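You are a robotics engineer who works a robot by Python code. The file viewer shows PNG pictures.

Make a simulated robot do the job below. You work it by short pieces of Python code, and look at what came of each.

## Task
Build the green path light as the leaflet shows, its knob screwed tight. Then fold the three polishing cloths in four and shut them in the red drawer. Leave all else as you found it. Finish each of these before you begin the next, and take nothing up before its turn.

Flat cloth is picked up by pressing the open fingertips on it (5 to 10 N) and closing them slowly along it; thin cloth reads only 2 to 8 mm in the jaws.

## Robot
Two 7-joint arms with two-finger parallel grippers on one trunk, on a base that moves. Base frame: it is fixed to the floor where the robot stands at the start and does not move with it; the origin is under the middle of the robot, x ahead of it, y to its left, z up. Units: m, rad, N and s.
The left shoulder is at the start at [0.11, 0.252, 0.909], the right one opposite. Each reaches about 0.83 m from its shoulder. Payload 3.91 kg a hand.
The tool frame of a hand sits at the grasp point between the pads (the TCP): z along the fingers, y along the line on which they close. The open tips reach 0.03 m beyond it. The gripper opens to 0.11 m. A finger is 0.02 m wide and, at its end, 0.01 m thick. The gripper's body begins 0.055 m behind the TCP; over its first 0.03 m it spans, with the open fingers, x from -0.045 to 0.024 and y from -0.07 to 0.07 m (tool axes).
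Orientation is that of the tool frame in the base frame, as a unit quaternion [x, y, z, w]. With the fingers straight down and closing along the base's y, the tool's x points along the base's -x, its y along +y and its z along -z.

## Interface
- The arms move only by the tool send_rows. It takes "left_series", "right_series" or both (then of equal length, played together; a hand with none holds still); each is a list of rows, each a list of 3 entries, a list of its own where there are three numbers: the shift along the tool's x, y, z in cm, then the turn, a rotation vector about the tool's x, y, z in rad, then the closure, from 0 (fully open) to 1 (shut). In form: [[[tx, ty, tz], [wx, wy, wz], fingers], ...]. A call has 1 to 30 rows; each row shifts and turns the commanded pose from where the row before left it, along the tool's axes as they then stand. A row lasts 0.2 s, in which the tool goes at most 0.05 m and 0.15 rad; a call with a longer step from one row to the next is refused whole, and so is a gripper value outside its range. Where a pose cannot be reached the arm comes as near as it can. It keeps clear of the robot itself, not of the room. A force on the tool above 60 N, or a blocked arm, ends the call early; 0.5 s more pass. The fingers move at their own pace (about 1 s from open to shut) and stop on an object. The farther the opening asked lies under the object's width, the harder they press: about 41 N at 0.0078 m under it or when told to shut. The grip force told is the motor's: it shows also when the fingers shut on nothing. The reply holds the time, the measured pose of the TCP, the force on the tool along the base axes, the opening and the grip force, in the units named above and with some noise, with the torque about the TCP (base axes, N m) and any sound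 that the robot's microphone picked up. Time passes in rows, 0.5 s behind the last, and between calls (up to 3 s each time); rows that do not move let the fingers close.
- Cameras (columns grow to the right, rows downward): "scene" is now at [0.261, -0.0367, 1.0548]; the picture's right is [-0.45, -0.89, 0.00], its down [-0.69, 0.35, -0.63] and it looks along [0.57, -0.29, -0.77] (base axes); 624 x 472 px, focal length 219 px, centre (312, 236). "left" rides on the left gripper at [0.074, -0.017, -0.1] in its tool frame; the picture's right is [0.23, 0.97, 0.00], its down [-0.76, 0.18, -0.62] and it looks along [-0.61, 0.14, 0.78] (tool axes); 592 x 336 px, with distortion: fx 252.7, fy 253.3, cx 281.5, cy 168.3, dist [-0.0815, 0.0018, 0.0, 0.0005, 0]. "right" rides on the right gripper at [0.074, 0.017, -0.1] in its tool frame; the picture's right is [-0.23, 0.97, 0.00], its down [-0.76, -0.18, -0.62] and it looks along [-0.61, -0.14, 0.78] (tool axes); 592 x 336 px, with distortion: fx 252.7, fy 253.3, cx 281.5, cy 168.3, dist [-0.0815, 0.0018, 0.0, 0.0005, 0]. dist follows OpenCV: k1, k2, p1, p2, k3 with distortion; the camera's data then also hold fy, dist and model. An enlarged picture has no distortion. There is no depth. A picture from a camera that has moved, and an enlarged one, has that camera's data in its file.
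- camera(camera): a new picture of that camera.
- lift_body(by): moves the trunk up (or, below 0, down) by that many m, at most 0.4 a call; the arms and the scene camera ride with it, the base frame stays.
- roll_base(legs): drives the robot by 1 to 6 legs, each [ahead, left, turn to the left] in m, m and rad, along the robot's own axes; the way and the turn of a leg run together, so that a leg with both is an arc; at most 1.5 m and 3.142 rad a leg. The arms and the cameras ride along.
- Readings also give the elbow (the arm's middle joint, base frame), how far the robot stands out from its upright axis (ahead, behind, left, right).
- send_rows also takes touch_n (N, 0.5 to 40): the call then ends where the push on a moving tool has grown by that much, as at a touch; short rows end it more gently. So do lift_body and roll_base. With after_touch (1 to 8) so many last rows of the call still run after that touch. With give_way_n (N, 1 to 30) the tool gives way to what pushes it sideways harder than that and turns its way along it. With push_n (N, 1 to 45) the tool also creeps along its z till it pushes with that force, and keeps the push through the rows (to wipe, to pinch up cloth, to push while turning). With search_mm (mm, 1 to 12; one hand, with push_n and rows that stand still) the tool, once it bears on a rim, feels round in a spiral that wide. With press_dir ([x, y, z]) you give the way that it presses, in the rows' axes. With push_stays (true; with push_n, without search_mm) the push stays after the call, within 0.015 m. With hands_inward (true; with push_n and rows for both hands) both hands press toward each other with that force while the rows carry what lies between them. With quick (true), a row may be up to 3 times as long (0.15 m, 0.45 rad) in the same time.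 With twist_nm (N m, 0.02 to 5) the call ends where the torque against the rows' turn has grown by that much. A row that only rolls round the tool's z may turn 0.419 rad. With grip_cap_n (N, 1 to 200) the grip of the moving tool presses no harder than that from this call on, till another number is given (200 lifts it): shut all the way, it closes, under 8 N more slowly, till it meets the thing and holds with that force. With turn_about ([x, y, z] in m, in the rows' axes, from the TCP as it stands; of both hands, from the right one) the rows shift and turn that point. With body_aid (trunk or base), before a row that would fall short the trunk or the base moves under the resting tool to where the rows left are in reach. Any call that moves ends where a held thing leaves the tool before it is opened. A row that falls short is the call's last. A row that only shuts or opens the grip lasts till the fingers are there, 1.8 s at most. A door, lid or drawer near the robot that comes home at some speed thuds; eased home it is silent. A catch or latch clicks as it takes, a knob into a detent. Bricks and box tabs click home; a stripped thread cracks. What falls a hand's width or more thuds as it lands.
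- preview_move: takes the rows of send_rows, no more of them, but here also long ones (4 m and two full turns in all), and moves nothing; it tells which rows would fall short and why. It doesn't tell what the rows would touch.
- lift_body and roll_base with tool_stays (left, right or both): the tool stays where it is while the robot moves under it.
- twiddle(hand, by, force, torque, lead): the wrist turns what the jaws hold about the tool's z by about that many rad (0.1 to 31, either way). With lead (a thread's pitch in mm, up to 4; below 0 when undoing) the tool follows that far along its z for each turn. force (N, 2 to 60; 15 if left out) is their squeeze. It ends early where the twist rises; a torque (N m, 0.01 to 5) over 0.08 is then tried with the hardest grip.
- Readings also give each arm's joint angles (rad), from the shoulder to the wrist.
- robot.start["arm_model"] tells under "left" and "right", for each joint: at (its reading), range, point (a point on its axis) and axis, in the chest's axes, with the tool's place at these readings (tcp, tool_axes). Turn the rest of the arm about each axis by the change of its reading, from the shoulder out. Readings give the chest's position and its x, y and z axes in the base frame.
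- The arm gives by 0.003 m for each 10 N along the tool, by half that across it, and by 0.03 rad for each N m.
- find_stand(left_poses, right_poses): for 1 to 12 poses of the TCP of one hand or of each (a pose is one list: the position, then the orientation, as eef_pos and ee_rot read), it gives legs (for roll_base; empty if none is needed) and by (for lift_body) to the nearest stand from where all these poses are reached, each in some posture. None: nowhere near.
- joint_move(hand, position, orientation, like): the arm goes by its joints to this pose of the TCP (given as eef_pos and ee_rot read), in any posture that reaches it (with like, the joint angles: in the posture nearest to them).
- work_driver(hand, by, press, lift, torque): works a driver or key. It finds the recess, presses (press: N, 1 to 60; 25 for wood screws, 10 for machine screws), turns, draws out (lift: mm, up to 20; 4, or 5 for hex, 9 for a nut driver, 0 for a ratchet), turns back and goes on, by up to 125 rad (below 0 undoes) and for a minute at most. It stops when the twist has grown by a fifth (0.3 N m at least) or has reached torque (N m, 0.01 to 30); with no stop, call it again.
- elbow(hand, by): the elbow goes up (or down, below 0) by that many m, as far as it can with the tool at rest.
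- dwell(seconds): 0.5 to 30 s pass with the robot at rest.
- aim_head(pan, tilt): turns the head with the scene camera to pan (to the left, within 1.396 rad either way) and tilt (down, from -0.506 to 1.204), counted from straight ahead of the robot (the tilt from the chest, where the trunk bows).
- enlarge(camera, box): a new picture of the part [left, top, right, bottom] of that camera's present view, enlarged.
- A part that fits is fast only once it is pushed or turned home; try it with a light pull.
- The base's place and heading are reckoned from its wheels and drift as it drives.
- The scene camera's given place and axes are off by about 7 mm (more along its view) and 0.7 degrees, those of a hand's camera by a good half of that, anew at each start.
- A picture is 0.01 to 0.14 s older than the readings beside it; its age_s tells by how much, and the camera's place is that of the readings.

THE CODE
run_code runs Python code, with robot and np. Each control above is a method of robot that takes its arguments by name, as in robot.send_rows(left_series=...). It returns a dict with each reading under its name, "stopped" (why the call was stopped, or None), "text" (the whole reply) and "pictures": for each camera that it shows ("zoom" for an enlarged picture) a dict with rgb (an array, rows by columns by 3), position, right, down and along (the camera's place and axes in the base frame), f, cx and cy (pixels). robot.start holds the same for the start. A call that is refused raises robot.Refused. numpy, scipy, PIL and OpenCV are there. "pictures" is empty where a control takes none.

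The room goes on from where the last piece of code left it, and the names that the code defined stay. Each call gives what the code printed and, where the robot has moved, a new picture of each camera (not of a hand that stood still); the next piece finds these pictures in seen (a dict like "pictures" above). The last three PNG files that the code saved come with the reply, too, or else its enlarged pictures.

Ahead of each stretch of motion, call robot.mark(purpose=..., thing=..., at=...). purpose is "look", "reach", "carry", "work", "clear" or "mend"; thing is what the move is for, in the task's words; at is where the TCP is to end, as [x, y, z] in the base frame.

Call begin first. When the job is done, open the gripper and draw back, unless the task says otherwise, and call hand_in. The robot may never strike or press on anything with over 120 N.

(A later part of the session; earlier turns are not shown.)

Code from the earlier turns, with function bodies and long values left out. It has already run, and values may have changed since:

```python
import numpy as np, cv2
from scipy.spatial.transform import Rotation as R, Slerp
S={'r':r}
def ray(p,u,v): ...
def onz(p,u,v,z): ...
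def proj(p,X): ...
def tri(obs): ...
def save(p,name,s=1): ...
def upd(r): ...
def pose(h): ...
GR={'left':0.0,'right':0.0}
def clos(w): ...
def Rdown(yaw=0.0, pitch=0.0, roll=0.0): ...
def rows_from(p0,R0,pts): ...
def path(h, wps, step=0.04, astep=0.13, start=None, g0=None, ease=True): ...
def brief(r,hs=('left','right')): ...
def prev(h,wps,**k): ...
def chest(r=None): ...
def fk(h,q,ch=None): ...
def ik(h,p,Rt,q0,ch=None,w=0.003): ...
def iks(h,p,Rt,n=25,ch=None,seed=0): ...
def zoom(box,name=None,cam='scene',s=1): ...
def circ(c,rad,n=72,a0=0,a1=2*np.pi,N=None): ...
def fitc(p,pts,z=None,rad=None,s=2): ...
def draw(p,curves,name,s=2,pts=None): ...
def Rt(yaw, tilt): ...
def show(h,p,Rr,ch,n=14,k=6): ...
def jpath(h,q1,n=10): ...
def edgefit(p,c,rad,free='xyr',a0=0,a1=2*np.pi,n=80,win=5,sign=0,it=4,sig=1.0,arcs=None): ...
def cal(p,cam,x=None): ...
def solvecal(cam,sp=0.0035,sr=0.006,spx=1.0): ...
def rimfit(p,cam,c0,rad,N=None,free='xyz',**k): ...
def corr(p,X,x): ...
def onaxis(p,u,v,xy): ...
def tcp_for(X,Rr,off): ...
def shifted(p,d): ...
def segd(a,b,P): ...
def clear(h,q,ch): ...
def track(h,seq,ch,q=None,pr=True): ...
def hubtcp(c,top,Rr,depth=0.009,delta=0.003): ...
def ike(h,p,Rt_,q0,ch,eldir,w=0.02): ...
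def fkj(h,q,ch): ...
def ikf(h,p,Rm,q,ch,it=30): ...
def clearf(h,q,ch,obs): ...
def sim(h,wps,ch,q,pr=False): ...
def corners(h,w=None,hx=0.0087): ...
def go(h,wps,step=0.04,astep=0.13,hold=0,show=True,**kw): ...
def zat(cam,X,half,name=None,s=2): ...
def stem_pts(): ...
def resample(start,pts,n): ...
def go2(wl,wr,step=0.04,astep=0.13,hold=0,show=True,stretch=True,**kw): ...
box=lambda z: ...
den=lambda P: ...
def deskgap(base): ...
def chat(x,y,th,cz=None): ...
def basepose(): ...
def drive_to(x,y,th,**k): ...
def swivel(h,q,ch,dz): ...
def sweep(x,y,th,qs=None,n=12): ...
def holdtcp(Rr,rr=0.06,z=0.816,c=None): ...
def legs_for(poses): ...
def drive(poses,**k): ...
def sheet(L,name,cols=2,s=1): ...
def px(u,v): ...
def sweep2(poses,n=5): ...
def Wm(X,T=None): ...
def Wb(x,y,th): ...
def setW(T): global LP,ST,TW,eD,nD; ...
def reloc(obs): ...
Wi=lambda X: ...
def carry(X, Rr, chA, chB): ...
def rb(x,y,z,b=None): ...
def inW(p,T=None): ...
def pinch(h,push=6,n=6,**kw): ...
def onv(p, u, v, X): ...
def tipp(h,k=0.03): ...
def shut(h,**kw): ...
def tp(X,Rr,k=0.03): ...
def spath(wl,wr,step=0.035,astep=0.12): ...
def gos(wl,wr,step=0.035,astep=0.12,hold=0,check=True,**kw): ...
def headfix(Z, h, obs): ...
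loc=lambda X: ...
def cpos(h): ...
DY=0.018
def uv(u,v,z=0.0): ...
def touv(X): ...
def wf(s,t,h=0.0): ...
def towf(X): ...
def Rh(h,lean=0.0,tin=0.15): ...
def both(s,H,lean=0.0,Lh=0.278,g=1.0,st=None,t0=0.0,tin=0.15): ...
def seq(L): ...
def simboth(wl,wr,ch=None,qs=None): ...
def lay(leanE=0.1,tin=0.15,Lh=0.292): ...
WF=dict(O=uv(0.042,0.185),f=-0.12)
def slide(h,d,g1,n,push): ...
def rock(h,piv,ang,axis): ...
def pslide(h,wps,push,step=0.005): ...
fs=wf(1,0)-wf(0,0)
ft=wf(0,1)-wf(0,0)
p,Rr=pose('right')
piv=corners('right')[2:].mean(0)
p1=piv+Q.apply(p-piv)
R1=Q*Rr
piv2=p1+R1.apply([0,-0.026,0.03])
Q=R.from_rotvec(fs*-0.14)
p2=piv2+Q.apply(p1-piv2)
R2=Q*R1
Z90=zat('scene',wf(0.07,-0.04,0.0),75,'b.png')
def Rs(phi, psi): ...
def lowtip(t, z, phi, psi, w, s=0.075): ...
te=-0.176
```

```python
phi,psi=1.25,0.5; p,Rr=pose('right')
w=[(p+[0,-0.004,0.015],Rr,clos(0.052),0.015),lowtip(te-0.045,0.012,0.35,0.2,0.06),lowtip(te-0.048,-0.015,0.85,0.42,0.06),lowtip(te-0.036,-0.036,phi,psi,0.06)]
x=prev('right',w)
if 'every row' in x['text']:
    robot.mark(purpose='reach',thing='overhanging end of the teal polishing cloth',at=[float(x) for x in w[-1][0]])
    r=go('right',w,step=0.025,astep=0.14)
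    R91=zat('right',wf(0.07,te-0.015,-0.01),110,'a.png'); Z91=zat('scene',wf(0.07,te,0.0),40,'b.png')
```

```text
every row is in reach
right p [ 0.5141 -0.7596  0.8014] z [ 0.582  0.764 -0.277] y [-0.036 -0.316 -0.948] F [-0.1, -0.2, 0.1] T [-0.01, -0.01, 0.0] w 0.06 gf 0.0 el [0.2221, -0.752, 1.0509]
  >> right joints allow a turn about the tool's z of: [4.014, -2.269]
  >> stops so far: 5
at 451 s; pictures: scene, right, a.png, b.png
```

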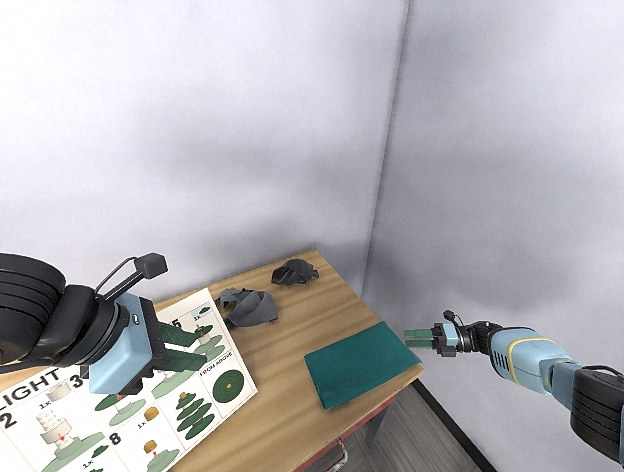

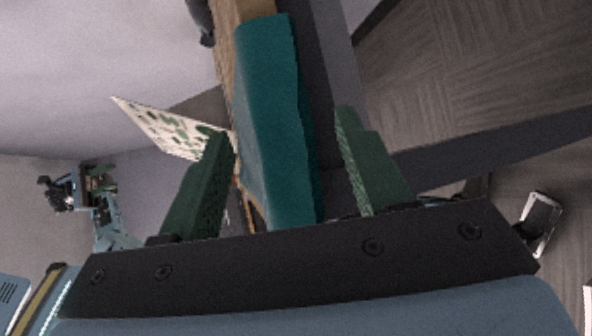

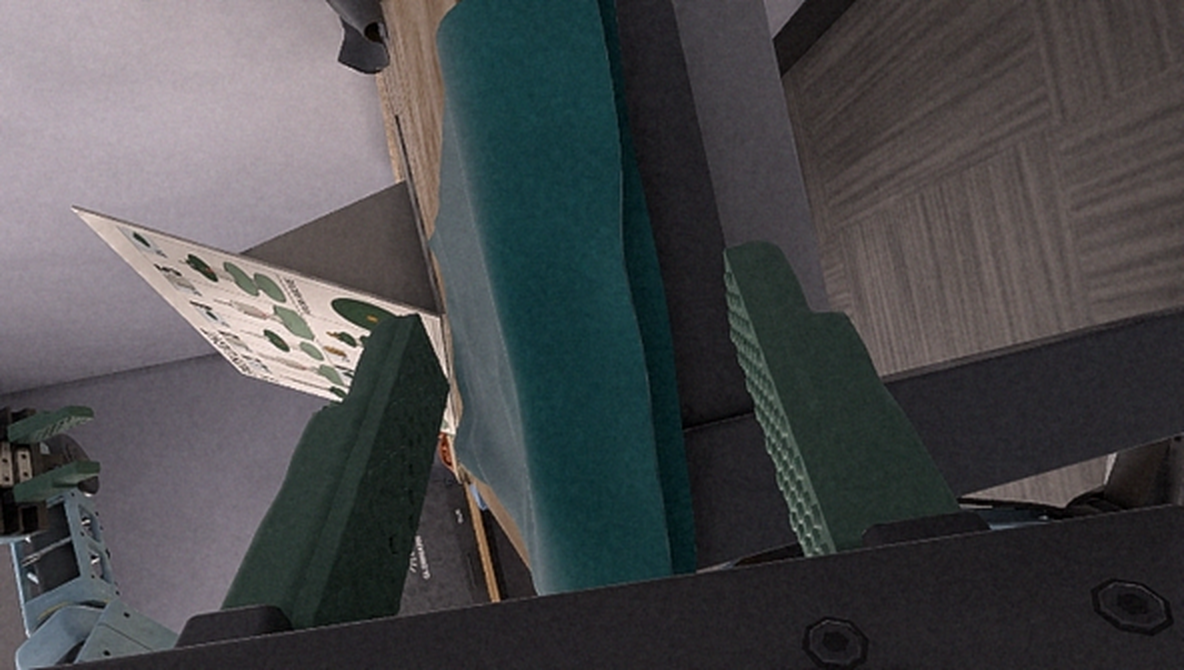

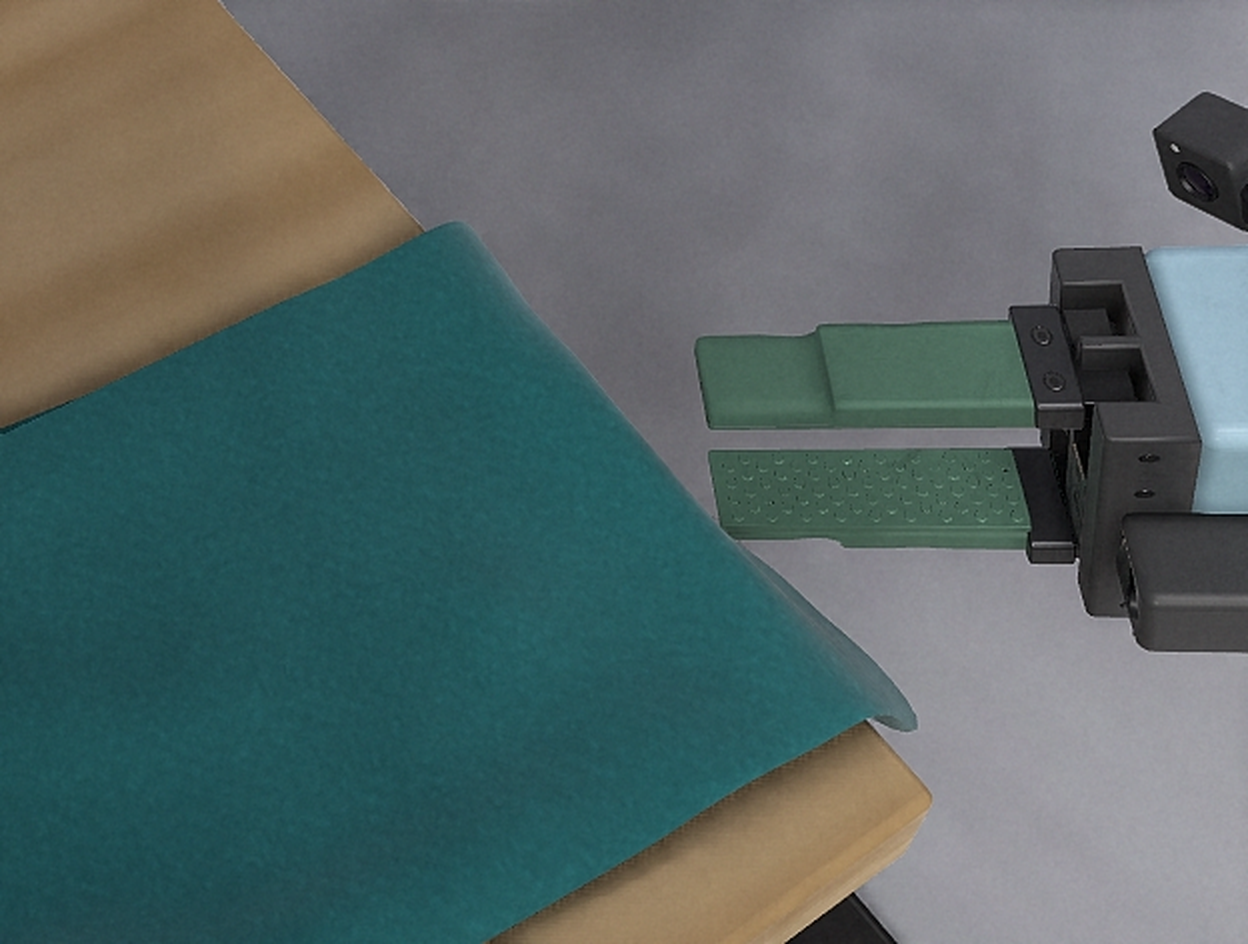

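```python
R91f=cal(seen['right'],'right')
def ont(p_,u,v,t):
    o,d=ray(p_,u,v); return towf(o+d*((wf(0,t)-o)@ft)/(d@ft))
def ons(p_,u,v,s):
    o,d=ray(p_,u,v); return towf(o+d*((wf(s,0)-o)@fs)/(d@fs))
def onv0(p_,u,v,vv):
    n=R.from_euler('z',DY).apply([0,1,0]); o,d=ray(p_,u,v); return touv(o+d*((uv(0,vv)-o)@n)/(d@n))
print('far corner',ons(R91f,288,15,0.135),touv(wf(*ons(R91f,288,15,0.135))))
print('desk top/bottom',onv0(R91f,236,8,0),onv0(R91f,273,6,0))
for vv in (-0.010,-0.016):
    print(vv,[onv0(R91,*px(*a),vv).round(3).tolist() for a in [(640,190),(665,290),(680,400),(695,560)]],[onv0(R91,*px(*a),vv).round(3).tolist() for a in [(622,200),(635,330),(655,430)]])
print('head silhouette',[touv(onz(Z91,*px(*a),0.785)).round(3).tolist() for a in [(520,300),(640,440),(735,538),(915,722)]],'desk edge',[touv(onz(Z91,*px(*a),0.8)).round(3).tolist() for a in [(420,228),(930,797)]])
print('tips',[touv(c).round(3).tolist() for c in corners('right')],(proj(Z91,corners('right'))*2).round(0).tolist())
```

```text
far corner [ 0.135  -0.2136 -0.0178] [ 0.1463 -0.0451 -0.0178]
desk top/bottom [ 0.1831 -0.      0.0013] [ 0.1816  0.     -0.0245]
-0.01 [[0.118, -0.01, -0.03], [0.094, -0.01, -0.031], [0.069, -0.01, -0.029], [0.032, -0.01, -0.024]] [[0.116, -0.01, -0.025], [0.087, -0.01, -0.022], [0.063, -0.01, -0.021]]
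-0.016 [[0.116, -0.016, -0.028], [0.093, -0.016, -0.029], [0.069, -0.016, -0.027], [0.034, -0.016, -0.022]] [[0.115, -0.016, -0.023], [0.086, -0.016, -0.02], [0.064, -0.016, -0.019]]
head silhouette [[0.144, -0.019, -0.015], [0.099, -0.017, -0.015], [0.069, -0.019, -0.015], [0.016, -0.021, -0.015]] desk edge [[0.167, -0.001, -0.0], [0.0, -0.001, 0.0]]
tips [[0.096, -0.022, 0.023], [0.082, -0.012, 0.02], [0.094, -0.041, -0.034], [0.08, -0.031, -0.037]] [[692.0, 357.0], [703.0, 427.0], [702.0, 456.0], [714.0, 523.0]]
at 451 s; pictures: none, as the robot has not moved
```

```python
RS=Rs(phi,psi)
def lv(u,v,z,w,Rr=None,st=None):
    Rr=Rr or RS; t=(uv(u,v,z)-Rr.apply([0,w/2,0.03]),Rr,clos(w)); return t if st is None else t+(st,)
U=0.087
w=[lv(U,-0.03,-0.040,0.06,st=0.01),lv(U,-0.0075,-0.040,0.06,st=0.012),lv(U,-0.0075,-0.029,0.06,st=0.006),lv(U,-0.014,-0.021,0.052,st=0.006),lv(U,-0.021,-0.011,0.044,st=0.007),lv(U,-0.024,0.0,0.036,st=0.006),lv(U,-0.023,0.007,0.03,st=0.006)]
r=go('right',w,hold=1)
R92=zat('right',tipp('right'),80,'a.png'); Z92=zat('scene',wf(0.07,te,0.0),40,'b.png')
```

```text
right p [ 0.5142 -0.7518  0.8298] z [ 0.573  0.77  -0.281] y [-0.042 -0.315 -0.948] F [-0.7, -0.1, 0.1] T [-0.02, -0.03, -0.06] w 0.03 gf 0.0 el [0.1928, -0.775, 1.0701]
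  >> right joints allow a turn about the tool's z of: [4.014, -2.443]
  >> stops so far: 5
at 453 s; pictures: scene, right, a.png, b.png
```

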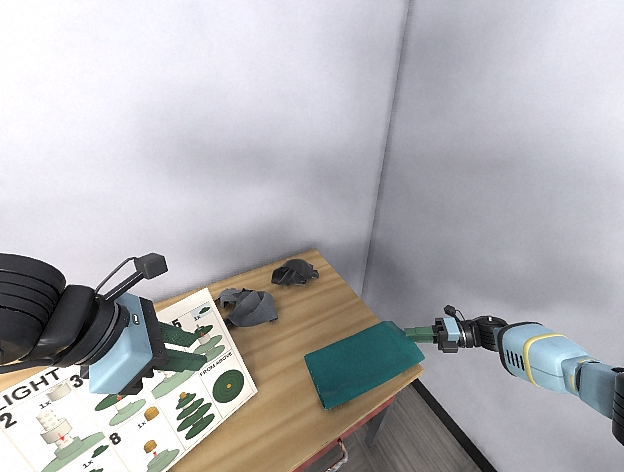

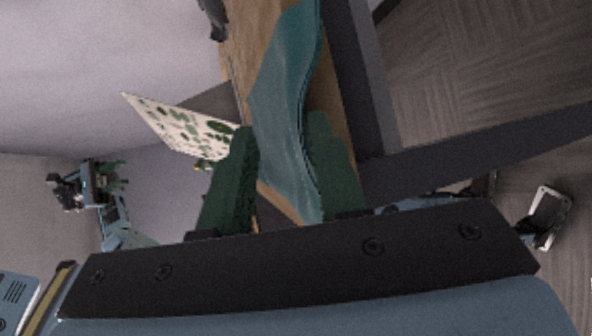

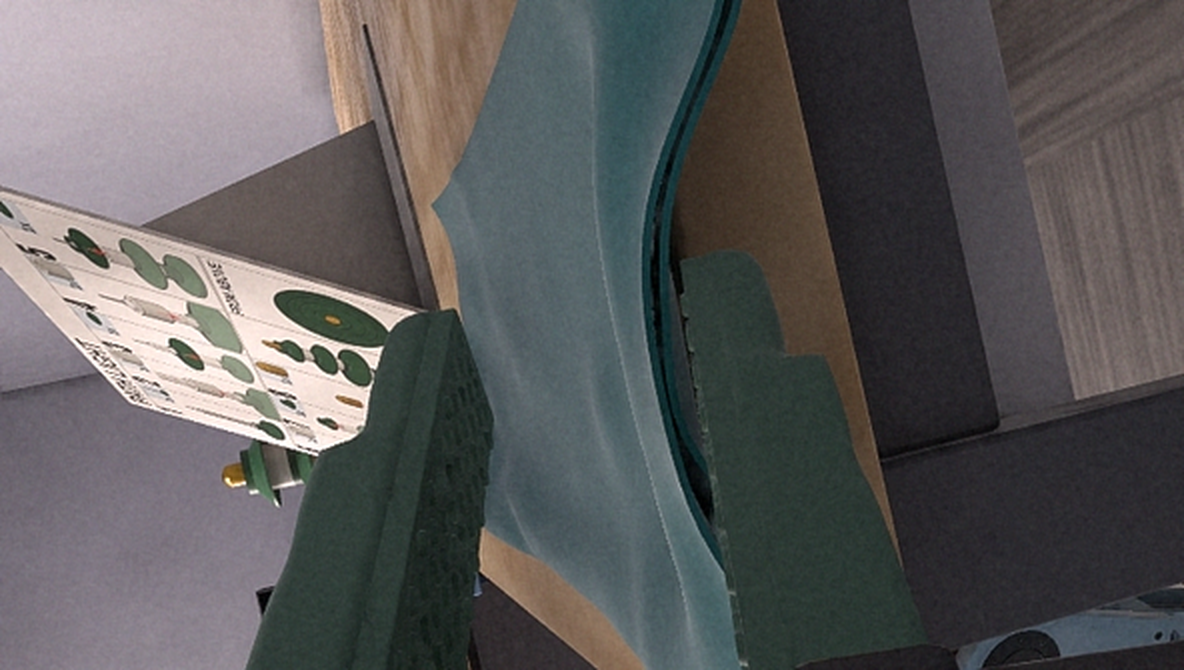

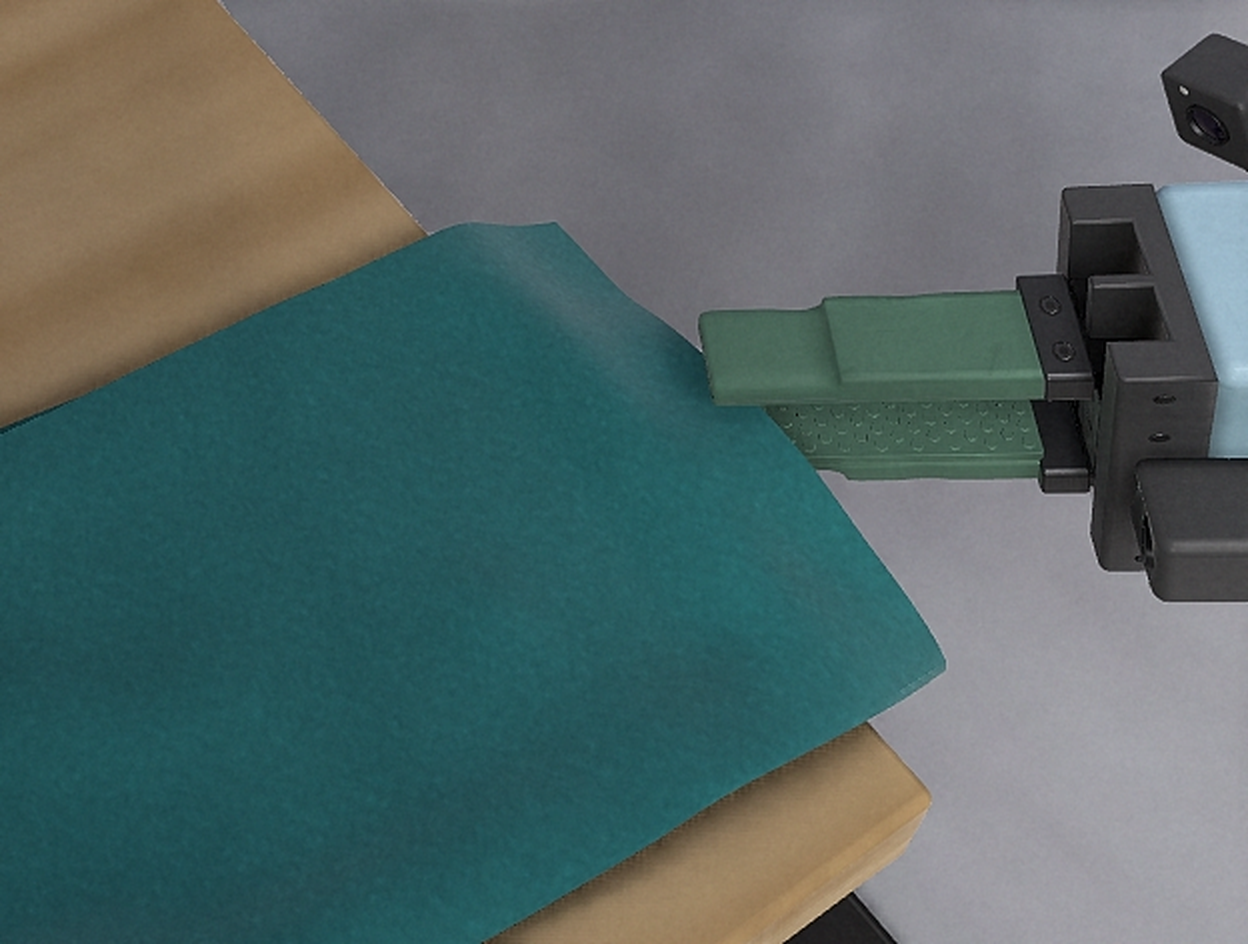

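```python
robot.mark(purpose='work',thing='second fold of the teal polishing cloth',at=[float(x) for x in wf(0.073,0.068,0.06)])
r=go('right',[lv(U,-0.014,0.006,0.024,st=0.005),lv(U,-0.0135,0.006,0.014,st=0.01)],show=False)
p,Rr=pose('right'); r=go('right',[(p+Rr.apply([0,0.005,0]),Rr,1.0)],hold=2)
Z93=zat('scene',wf(0.07,te,0.0),40,'a.png'); R93=zat('right',tipp('right'),60,'b.png')
print(towf(tipp('right')))
```

```text
right p [ 0.5127 -0.7465  0.8161] z [ 0.574  0.769 -0.28 ] y [-0.034 -0.319 -0.947] F [-0.6, -0.2, -0.1] T [0.01, -0.05, -0.03] w 0.0027 gf 40.8 el [0.1979, -0.7682, 1.062]
  >> right joints allow a turn about the tool's z of: [4.014, -2.269]
  >> stops so far: 5
[ 0.0715 -0.1899  0.0077]
at 455 s; pictures: scene, right, a.png, b.png
```

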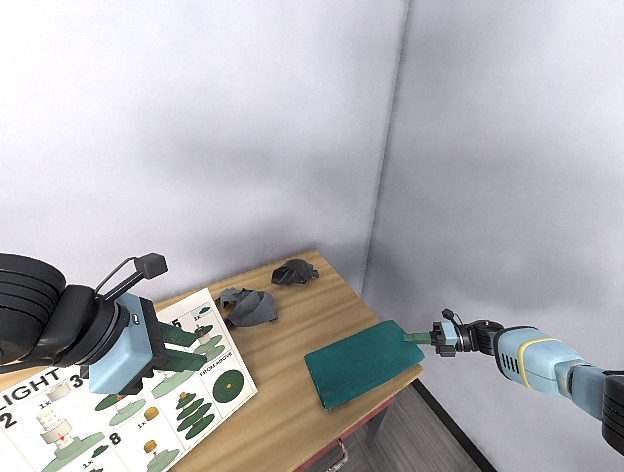

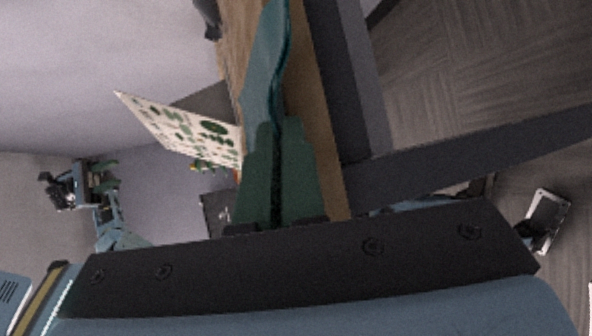

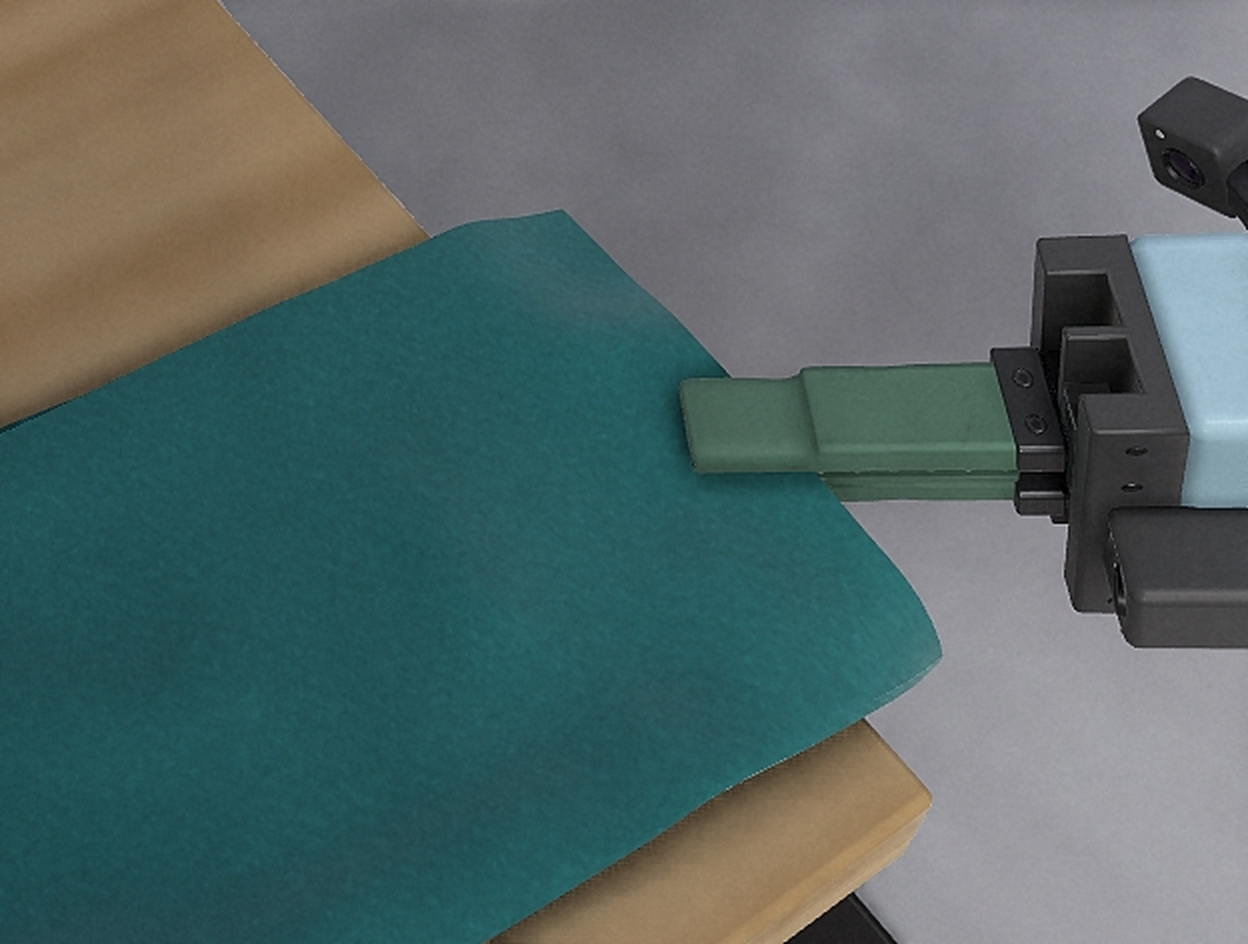

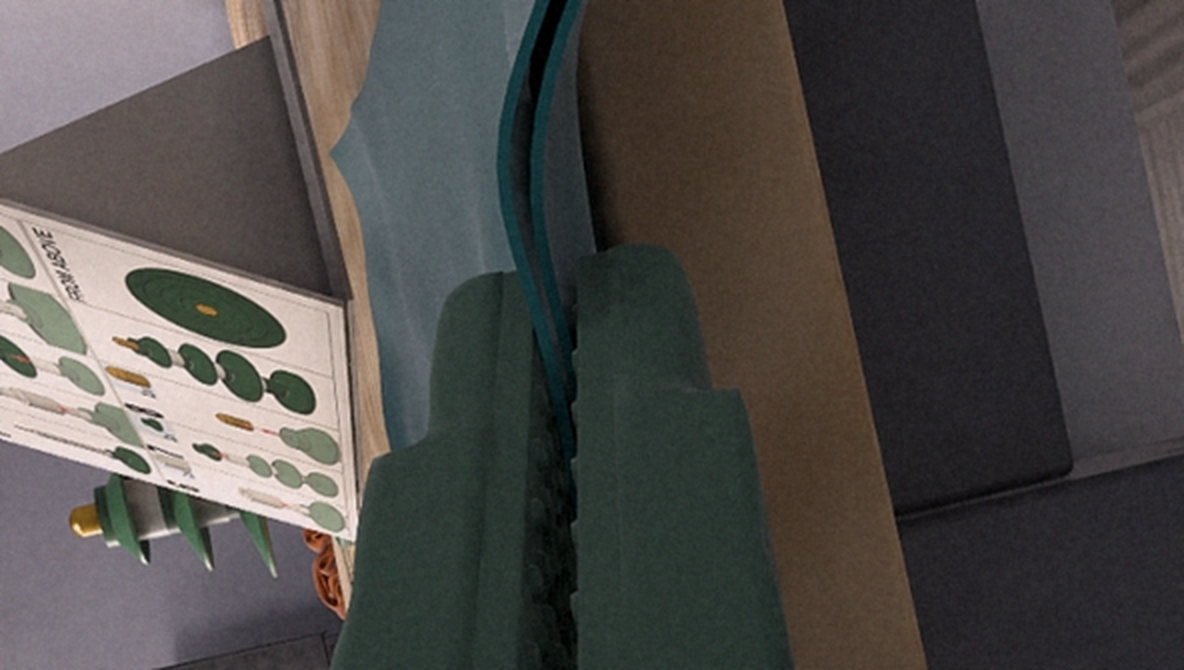

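```python
def ft_(s,t,z,ph,g=1.0,st=None,ps=None):
    Rr=Rs(ph,psi if ps is None else ps); o=(tp(wf(s,t,z),Rr),Rr,g); return o if st is None else o+(st,)
w=[ft_(0.0715,-0.175,0.05,1.0),ft_(0.071,-0.135,0.095,0.68),ft_(0.07,-0.085,0.122,0.35),ft_(0.069,-0.035,0.125,0.08),ft_(0.068,0.015,0.105,-0.15),ft_(0.067,0.048,0.07,-0.3)]
x=prev('right',w)
if 'every row' in x['text']:
    r=go('right',w,step=0.022,astep=0.12,hold=1)
    Z94=zat('scene',wf(0.07,0.02,0.03),60,'a.png'); R94=cal(robot.camera(camera='right')['pictures']['right'],'right'); save(R94,'b.png',2); L94=zat('left',wf(0.07,0.04,0.03),90,'c.png')
```

```text
every row is in reach
right p [ 0.5407 -0.4776  0.8971] z [ 0.443 -0.314 -0.84 ] y [-0.118 -0.949  0.292] F [-0.8, -0.2, -0.1] T [0.07, -0.1, 0.05] w 0.0027 gf 41.0 el [0.3919, -0.691, 1.185]
  >> right joints allow a turn about the tool's z of: [1.92, -5.061]
  >> stops so far: 5
at 460 s; pictures: scene, right, a.png, b.png, c.png
```

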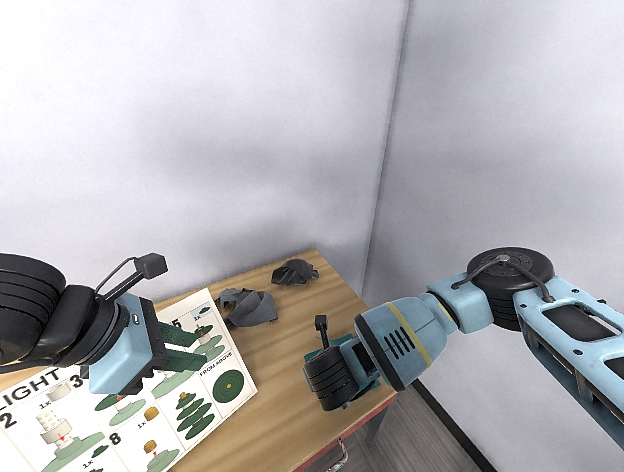

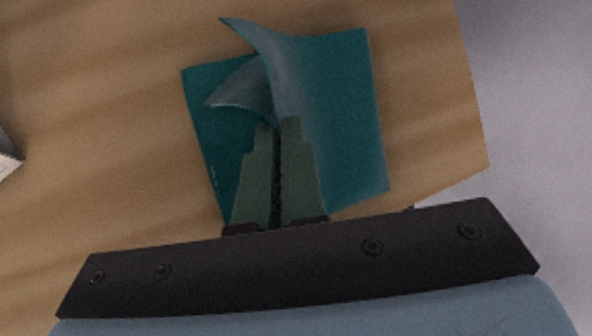

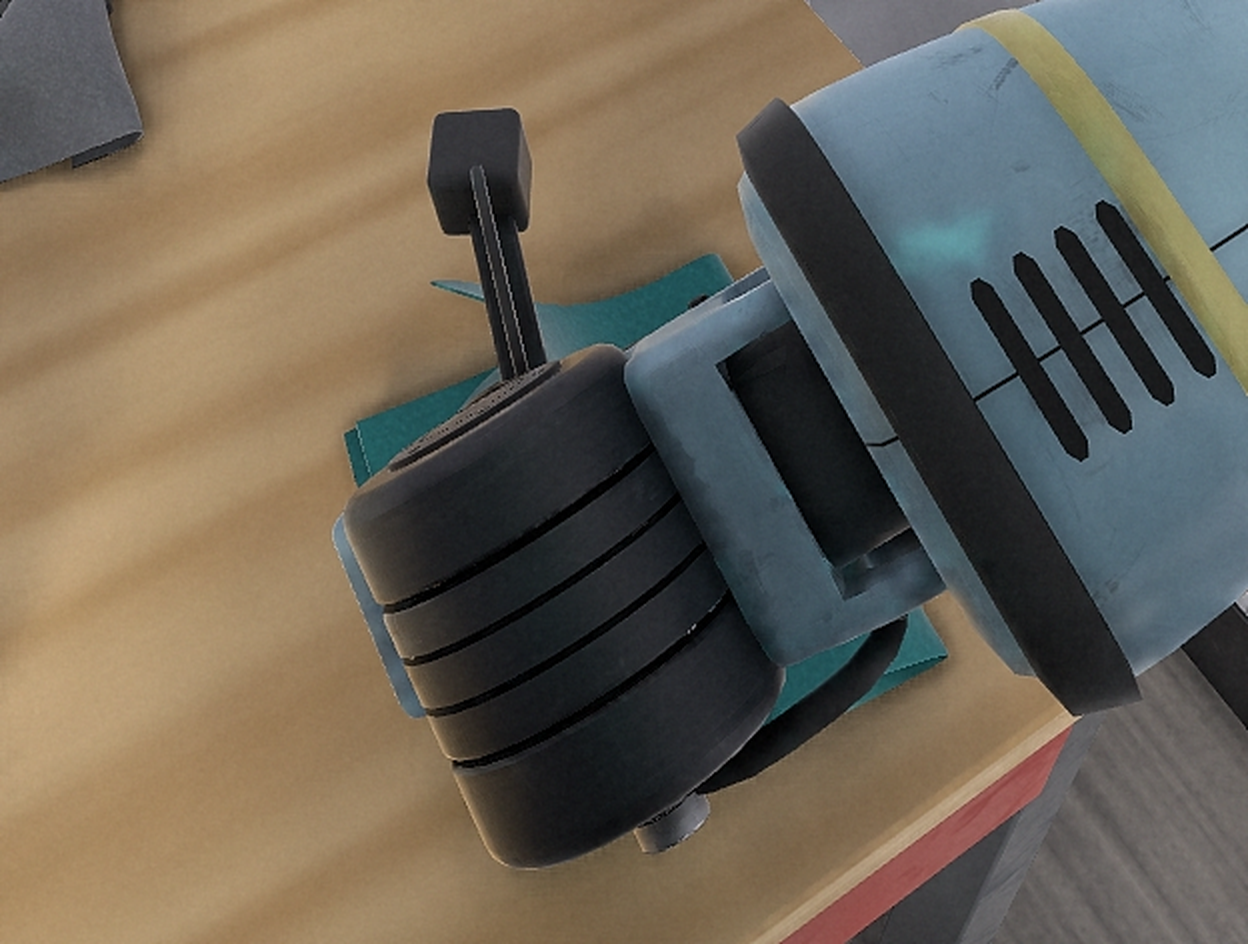

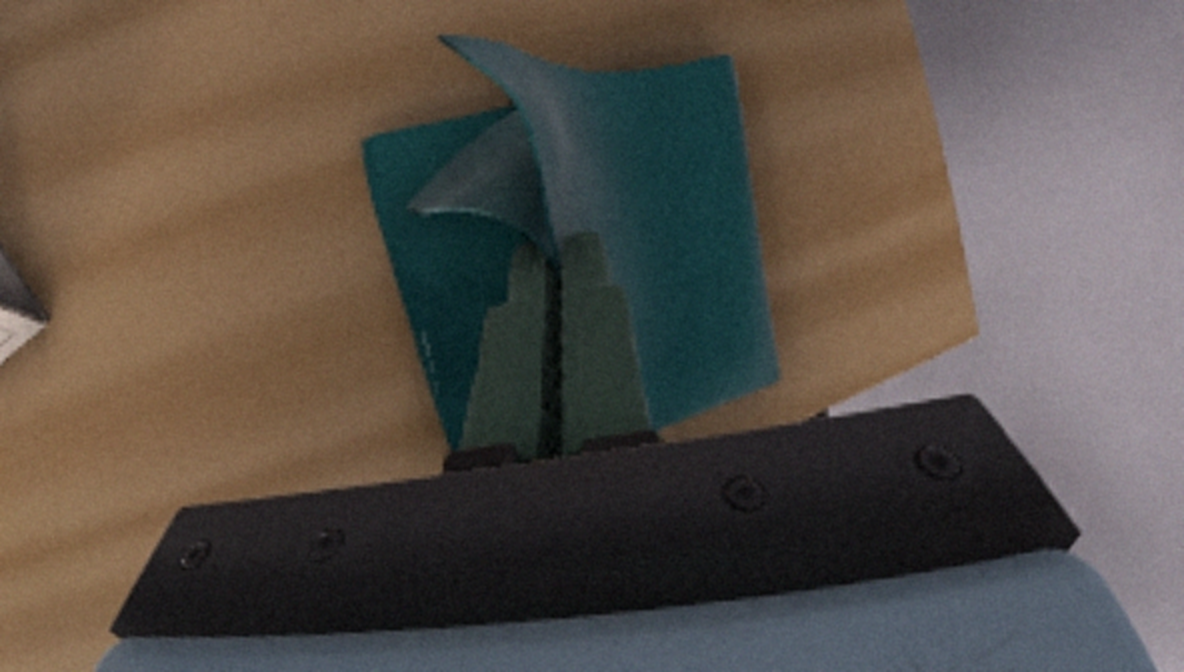

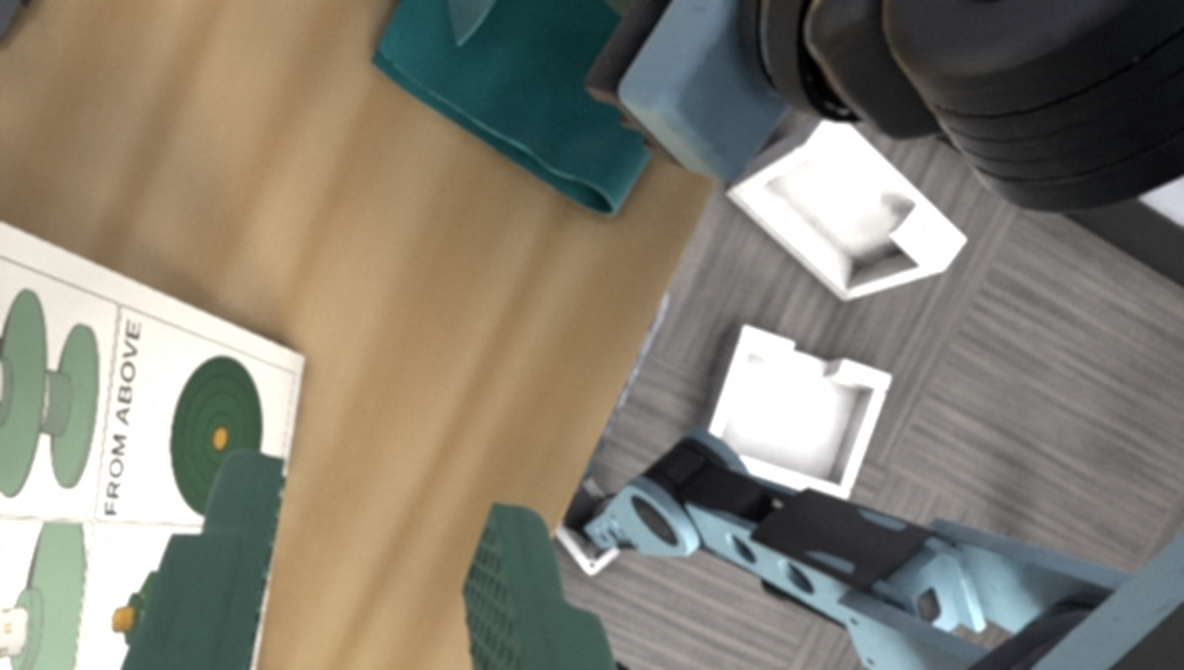

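```python
X,e=tri([(R94,*px(408,208)),(L94,*px(458,44))]); print('inner',towf(X),e)
X,e=tri([(R94,*px(440,36)),(Z94,*px(431,284))]); print('outer',towf(X),e)
for n,p_,a,z in [('FL',R94,(361,142),0.802),('Lmid',R94,(430,385),0.802),('crF',R94,(732,56),0.812),('crN',R94,(779,379),0.812),('FL',L94,(374,62),0.802),('NL',L94,(613,213),0.806)]: print(n,towf(onz(p_,*px(*a),z)).round(4))
```

```text
inner [0.1007 0.0886 0.0442] [0.004, 0.004]
outer [0.1308 0.0682 0.0791] [0.0012, 0.0012]
FL [0.131  0.1047 0.002 ]
Lmid [0.031 0.101 0.002]
crF [ 0.1391 -0.0504  0.012 ]
crN [-0.0019 -0.0497  0.012 ]
FL [0.1383 0.097  0.002 ]
NL [-0.0017  0.0898  0.006 ]
at 460 s; pictures: none, as the robot has not moved
```

```python
w=[ft_(0.067,0.066,0.052,-0.42),ft_(0.067,0.077,0.032,-0.52)]
x=prev('right',w+[ft_(0.067,0.081,0.018,-0.55)])
q,o=sim('right',w,chest(),S['r']['right_joint angles']); print(np.round(o,3),q.round(2))
if 'every row' in x['text']:
    r=go('right',w,step=0.012,astep=0.08,hold=1)
    R95=zat('right',wf(0.09,0.06,0.02),100,'a.png'); L95=zat('left',wf(0.07,0.08,0.02),60,'b.png')
```

```text
every row is in reach
[0.    0.37  0.687 0.103] [ 1.48  0.05 -2.12  1.78 -2.45  1.64  1.6 ]
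right p [ 0.5444 -0.4426  0.8548] z [ 0.426 -0.488 -0.762] y [-0.103 -0.863  0.495] F [-0.7, -0.4, -0.1] T [0.08, -0.1, 0.08] w 0.0027 gf 40.7 el [0.42, -0.6169, 1.149]
  >> right joints allow a turn about the tool's z of: [1.745, -2.618]
  >> stops so far: 5
at 462 s; pictures: scene, right, a.png, b.png
```

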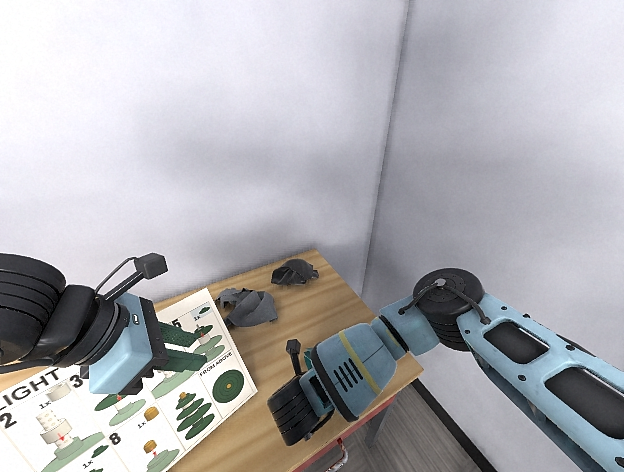

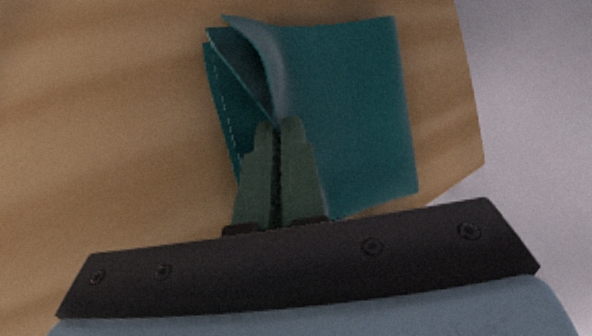

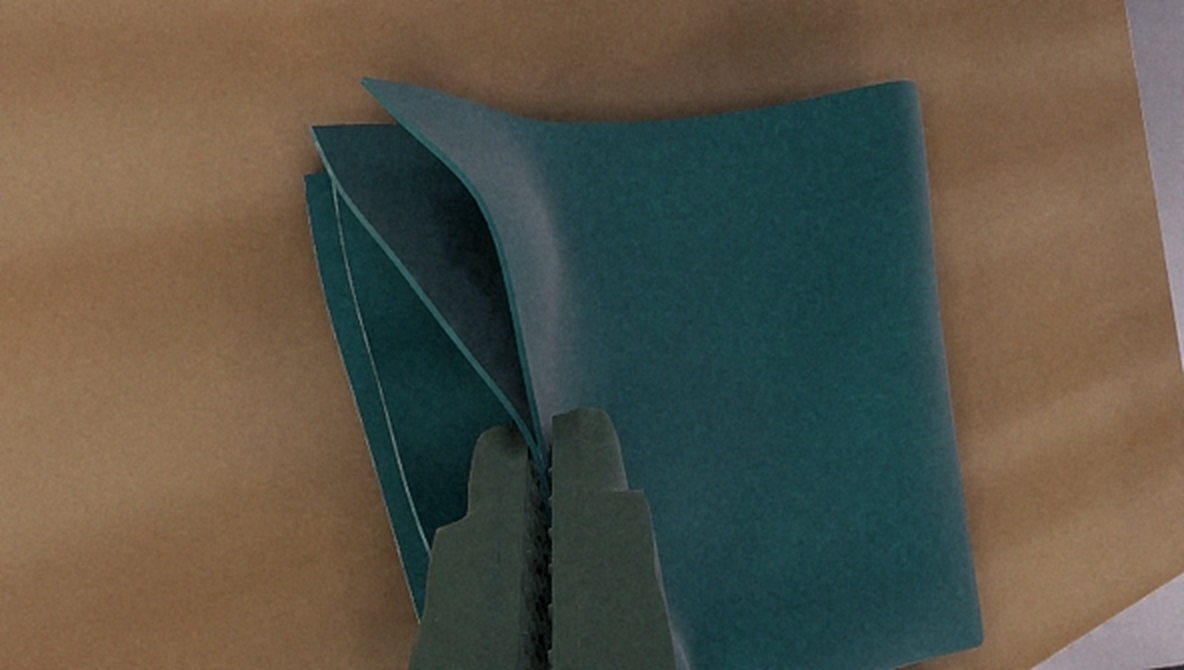

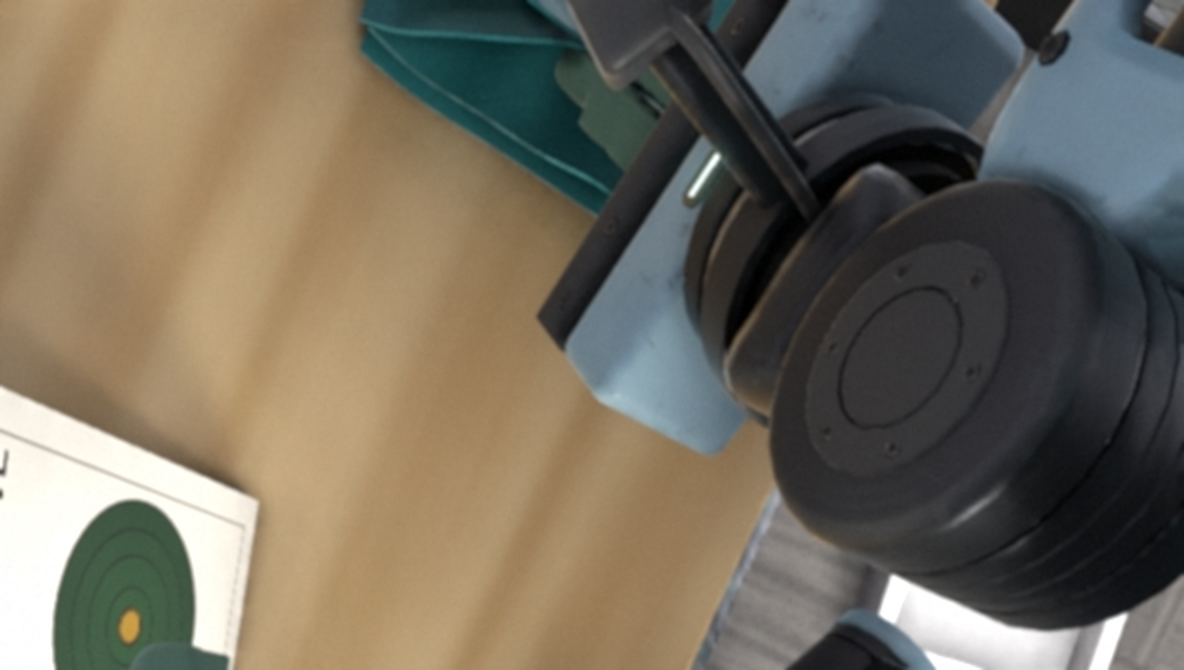

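```python
X,e=tri([(R95,*px(313,127)),(L95,*px(362,20))]); print('inner',towf(X),e)
for n,p_,a,z in [('FL',R95,(305,176),0.802),('Lmid',R95,(405,565),0.802),('crF',R95,(917,85),0.812),('crN',R95,(982,642),0.812)]: print(n,towf(onz(p_,*px(*a),z)).round(4))
Rr=Rs(-0.55,psi); P0=tp(wf(0.067,0.081,0.021),Rr)
w=[(P0,Rr,1.0,0.006),(P0,Rr,clos(0.014)),(P0,Rr,clos(0.014)),(P0-Rr.apply([0,0,0.008])+0.004*ft,Rr,clos(0.014),0.01),(P0-Rr.apply([0,0,0.03])+0.012*ft,Rr,clos(0.014),0.012),(tp(wf(0.05,0.11,0.09),Rs(-0.25,0.4)),Rs(-0.25,0.4),clos(0.03),0.025)]
robot.mark(purpose='clear',thing='let go of the folded teal polishing cloth',at=[float(x) for x in w[-1][0]])
r=go('right',w,hold=1)
R96=zat('right',wf(0.07,0.03,0.01),100,'a.png')
```

```text
inner [0.1383 0.0997 0.014 ] [0.005, 0.005]
FL [0.1305 0.1048 0.002 ]
Lmid [0.0521 0.1028 0.002 ]
crF [ 0.1403 -0.0482  0.012 ]
crN [-0.007  -0.0491  0.012 ]
right p [ 0.5342 -0.4152  0.9168] z [ 0.357 -0.27  -0.894] y [-0.11  -0.963  0.247] F [-0.6, -0.5, 0.2] T [0.06, -0.07, 0.05] w 0.03 gf 0.2 el [0.411, -0.655, 1.174]
  >> right joints allow a turn about the tool's z of: [1.92, -3.84]
  >> stops so far: 5
at 465 s; pictures: scene, right, a.png
```

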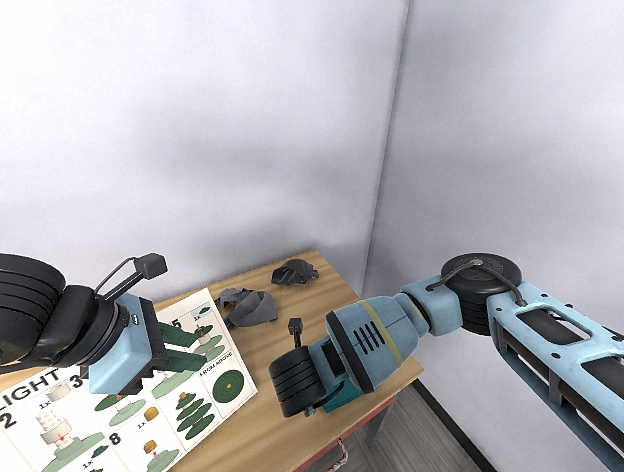

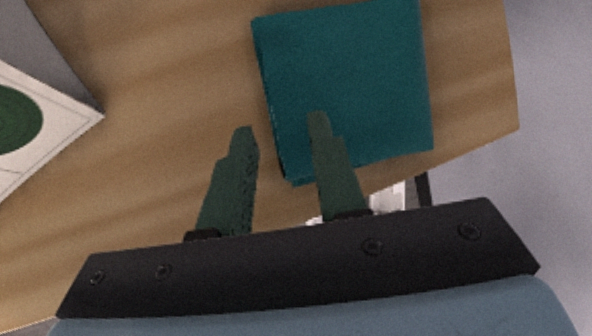

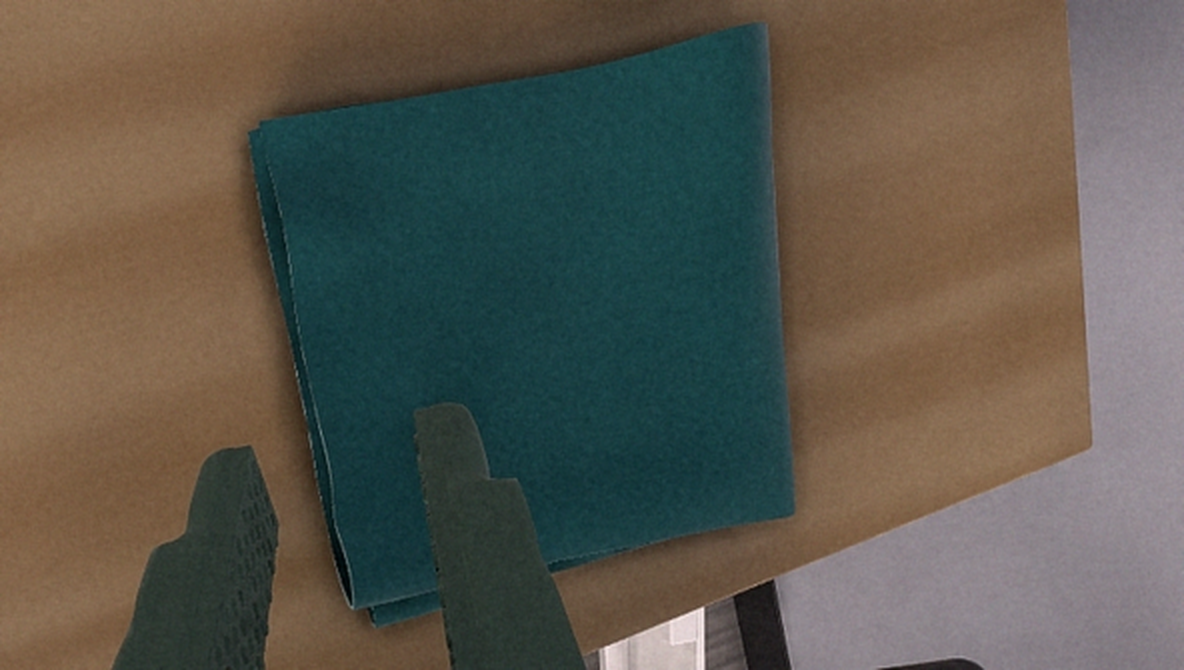

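```python
Q1={n:onz(R96,*px(*a),z) for n,a,z in [('FL',(249,131),0.802),('FR',(768,23),0.812),('NR',(794,516),0.812),('NL',(376,625),0.806)]}
for n in Q1: print(n,touv(Q1[n]).round(3))
c=np.mean(list(Q1.values()),0); ang=np.arctan2(*(Q1['NL']-Q1['NR'])[[1,0]])-np.pi/2; print('centre',touv(c),'ang',ang)
RA=Rt(-np.pi/2+ang,0.0); XA=c+R.from_euler('z',ang).apply([0,0.035,0]); XA[2]=0.806
cB=uv(0.044,0.515); RB=Rt(-np.pi/2+DY,0.0); XB=cB+R.from_euler('z',DY).apply([0,0.035,0.006])
wl=[([0.56,-0.38,1.0],Rt(-1.55,0.2),clos(0.06)),(tp(XA+[0,0,0.03],RA),RA,clos(0.06))]
wr=[([0.58,-0.60,0.98],Rt(-0.05,0.45),clos(0.045)),([0.72,-0.66,1.02],Rt(0.0,0.7),clos(0.045))]
simboth(wl+[(tp(XA,RA),RA,0),(tp((XA+XB)/2,RB),RB,0),(tp(XB,RB),RB,0)],wr)
P=spath(wl,wr); print([round(float(np.linalg.norm(a[0]-b[0])),2) for a,b in zip(P['left'],P['right'])])
```

```text
FL [0.193 0.27  0.002]
FR [0.174 0.119 0.012]
NR [0.027 0.138 0.012]
NL [0.044 0.284 0.006]
centre [0.1094 0.2028 0.008 ] ang -0.09462313810591749
left 0 [0.    0.101 0.367 0.094] [ 2.    0.34 -2.06  2.   -1.6   0.93  0.47] [ 0.64 -0.08  1.32]
left 1 [0.    0.305 0.477 0.112] [ 1.68 -0.1  -2.13  1.37 -1.51  1.01  0.19] [ 0.6  -0.21  1.22]
left 2 [0.    0.283 0.488 0.105] [ 1.62 -0.12 -2.16  1.3  -1.53  0.98  0.17] [ 0.59 -0.22  1.2 ]
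left 3 [0.    0.218 0.47  0.048] [ 1.76  0.18 -2.35  1.94 -1.89  0.85  0.71] [ 0.64 -0.12  1.24]
left 4 [0.    0.045 0.368 0.048] [ 1.72  0.58 -2.52  2.34 -2.37  0.96  0.87] [0.64 0.01 1.22]
right 0 [0.    0.454 0.749 0.157] [ 1.7   0.79 -1.84  2.   -2.12  1.06  1.05] [ 0.28 -0.8   1.23]
right 1 [0.    0.621 0.951 0.287] [ 1.7   0.65 -1.77  1.52 -2.04  0.76  0.72] [ 0.32 -0.77  1.23]
[0.26, 0.25, 0.23, 0.23, 0.22, 0.22, 0.22, 0.23, 0.24, 0.27, 0.3]
at 465 s; pictures: none, as the robot has not moved
```

```python
wr=[([0.60,-0.65,1.0],Rt(0.0,0.5),clos(0.045)),([0.70,-0.72,1.04],Rt(0.15,0.7),clos(0.045))]
wl=[([0.56,-0.36,1.0],Rt(-1.55,0.2),clos(0.06)),(tp(XA+[0,0,0.018],RA),RA,clos(0.06))]
robot.mark(purpose='reach',thing='folded teal polishing cloth',at=[float(x) for x in tp(XA,RA)])
r=gos(wl,wr,step=0.04)
if not r['bad']:
    r=go('left',[(tp(XA+[0,0,-0.012],RA),RA,None,0.004)],touch_n=2)
    L97=cal(robot.camera(camera='left')['pictures']['left'],'left'); save(L97,'a.png',2)
```

```text
left p [ 0.5512 -0.4727  0.8542] z [ 0.     0.006 -1.   ] y [-0.995  0.096  0.   ] F [0.4, 0.5, -0.1] T [-0.08, 0.04, 0.0] w 0.06 gf 0.1 el [0.594, -0.2131, 1.205]
right p [ 0.6983 -0.721   1.0402] z [ 0.641  0.093 -0.762] y [ 0.143 -0.99  -0.001] F [-0.7, -0.2, 0.1] T [0.01, -0.08, 0.0] w 0.0462 gf 0.1 el [0.2799, -0.7988, 1.2452]
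  >> left joints allow a turn about the tool's z of: [3.142, -2.793]
  >> right joints allow a turn about the tool's z of: [2.793, -3.142]
  >> stops so far: 5
STOPPED: stopped in row 7 (left hand): the force on the tool changed by as much as was asked; the commanded pose now lies on the row's line, as far along as the tool got
left p [ 0.5515 -0.4725  0.8334] z [ 0.003 -0.    -1.   ] y [-0.996  0.095 -0.003] F [0.0, 0.5, 1.8] T [-0.01, -0.02, 0.0] w 0.06 gf 0.1 el [0.5898, -0.215, 1.1901]
  >> left joints allow a turn about the tool's z of: [3.142, -2.793]
  >> stops so far: 5
  >> stopped in row 7 (left hand): the force on the tool changed by as much as was asked; the commanded pose now lies on the row's line, as far along as the tool got
at 470 s; pictures: scene, right, left, a.png
```

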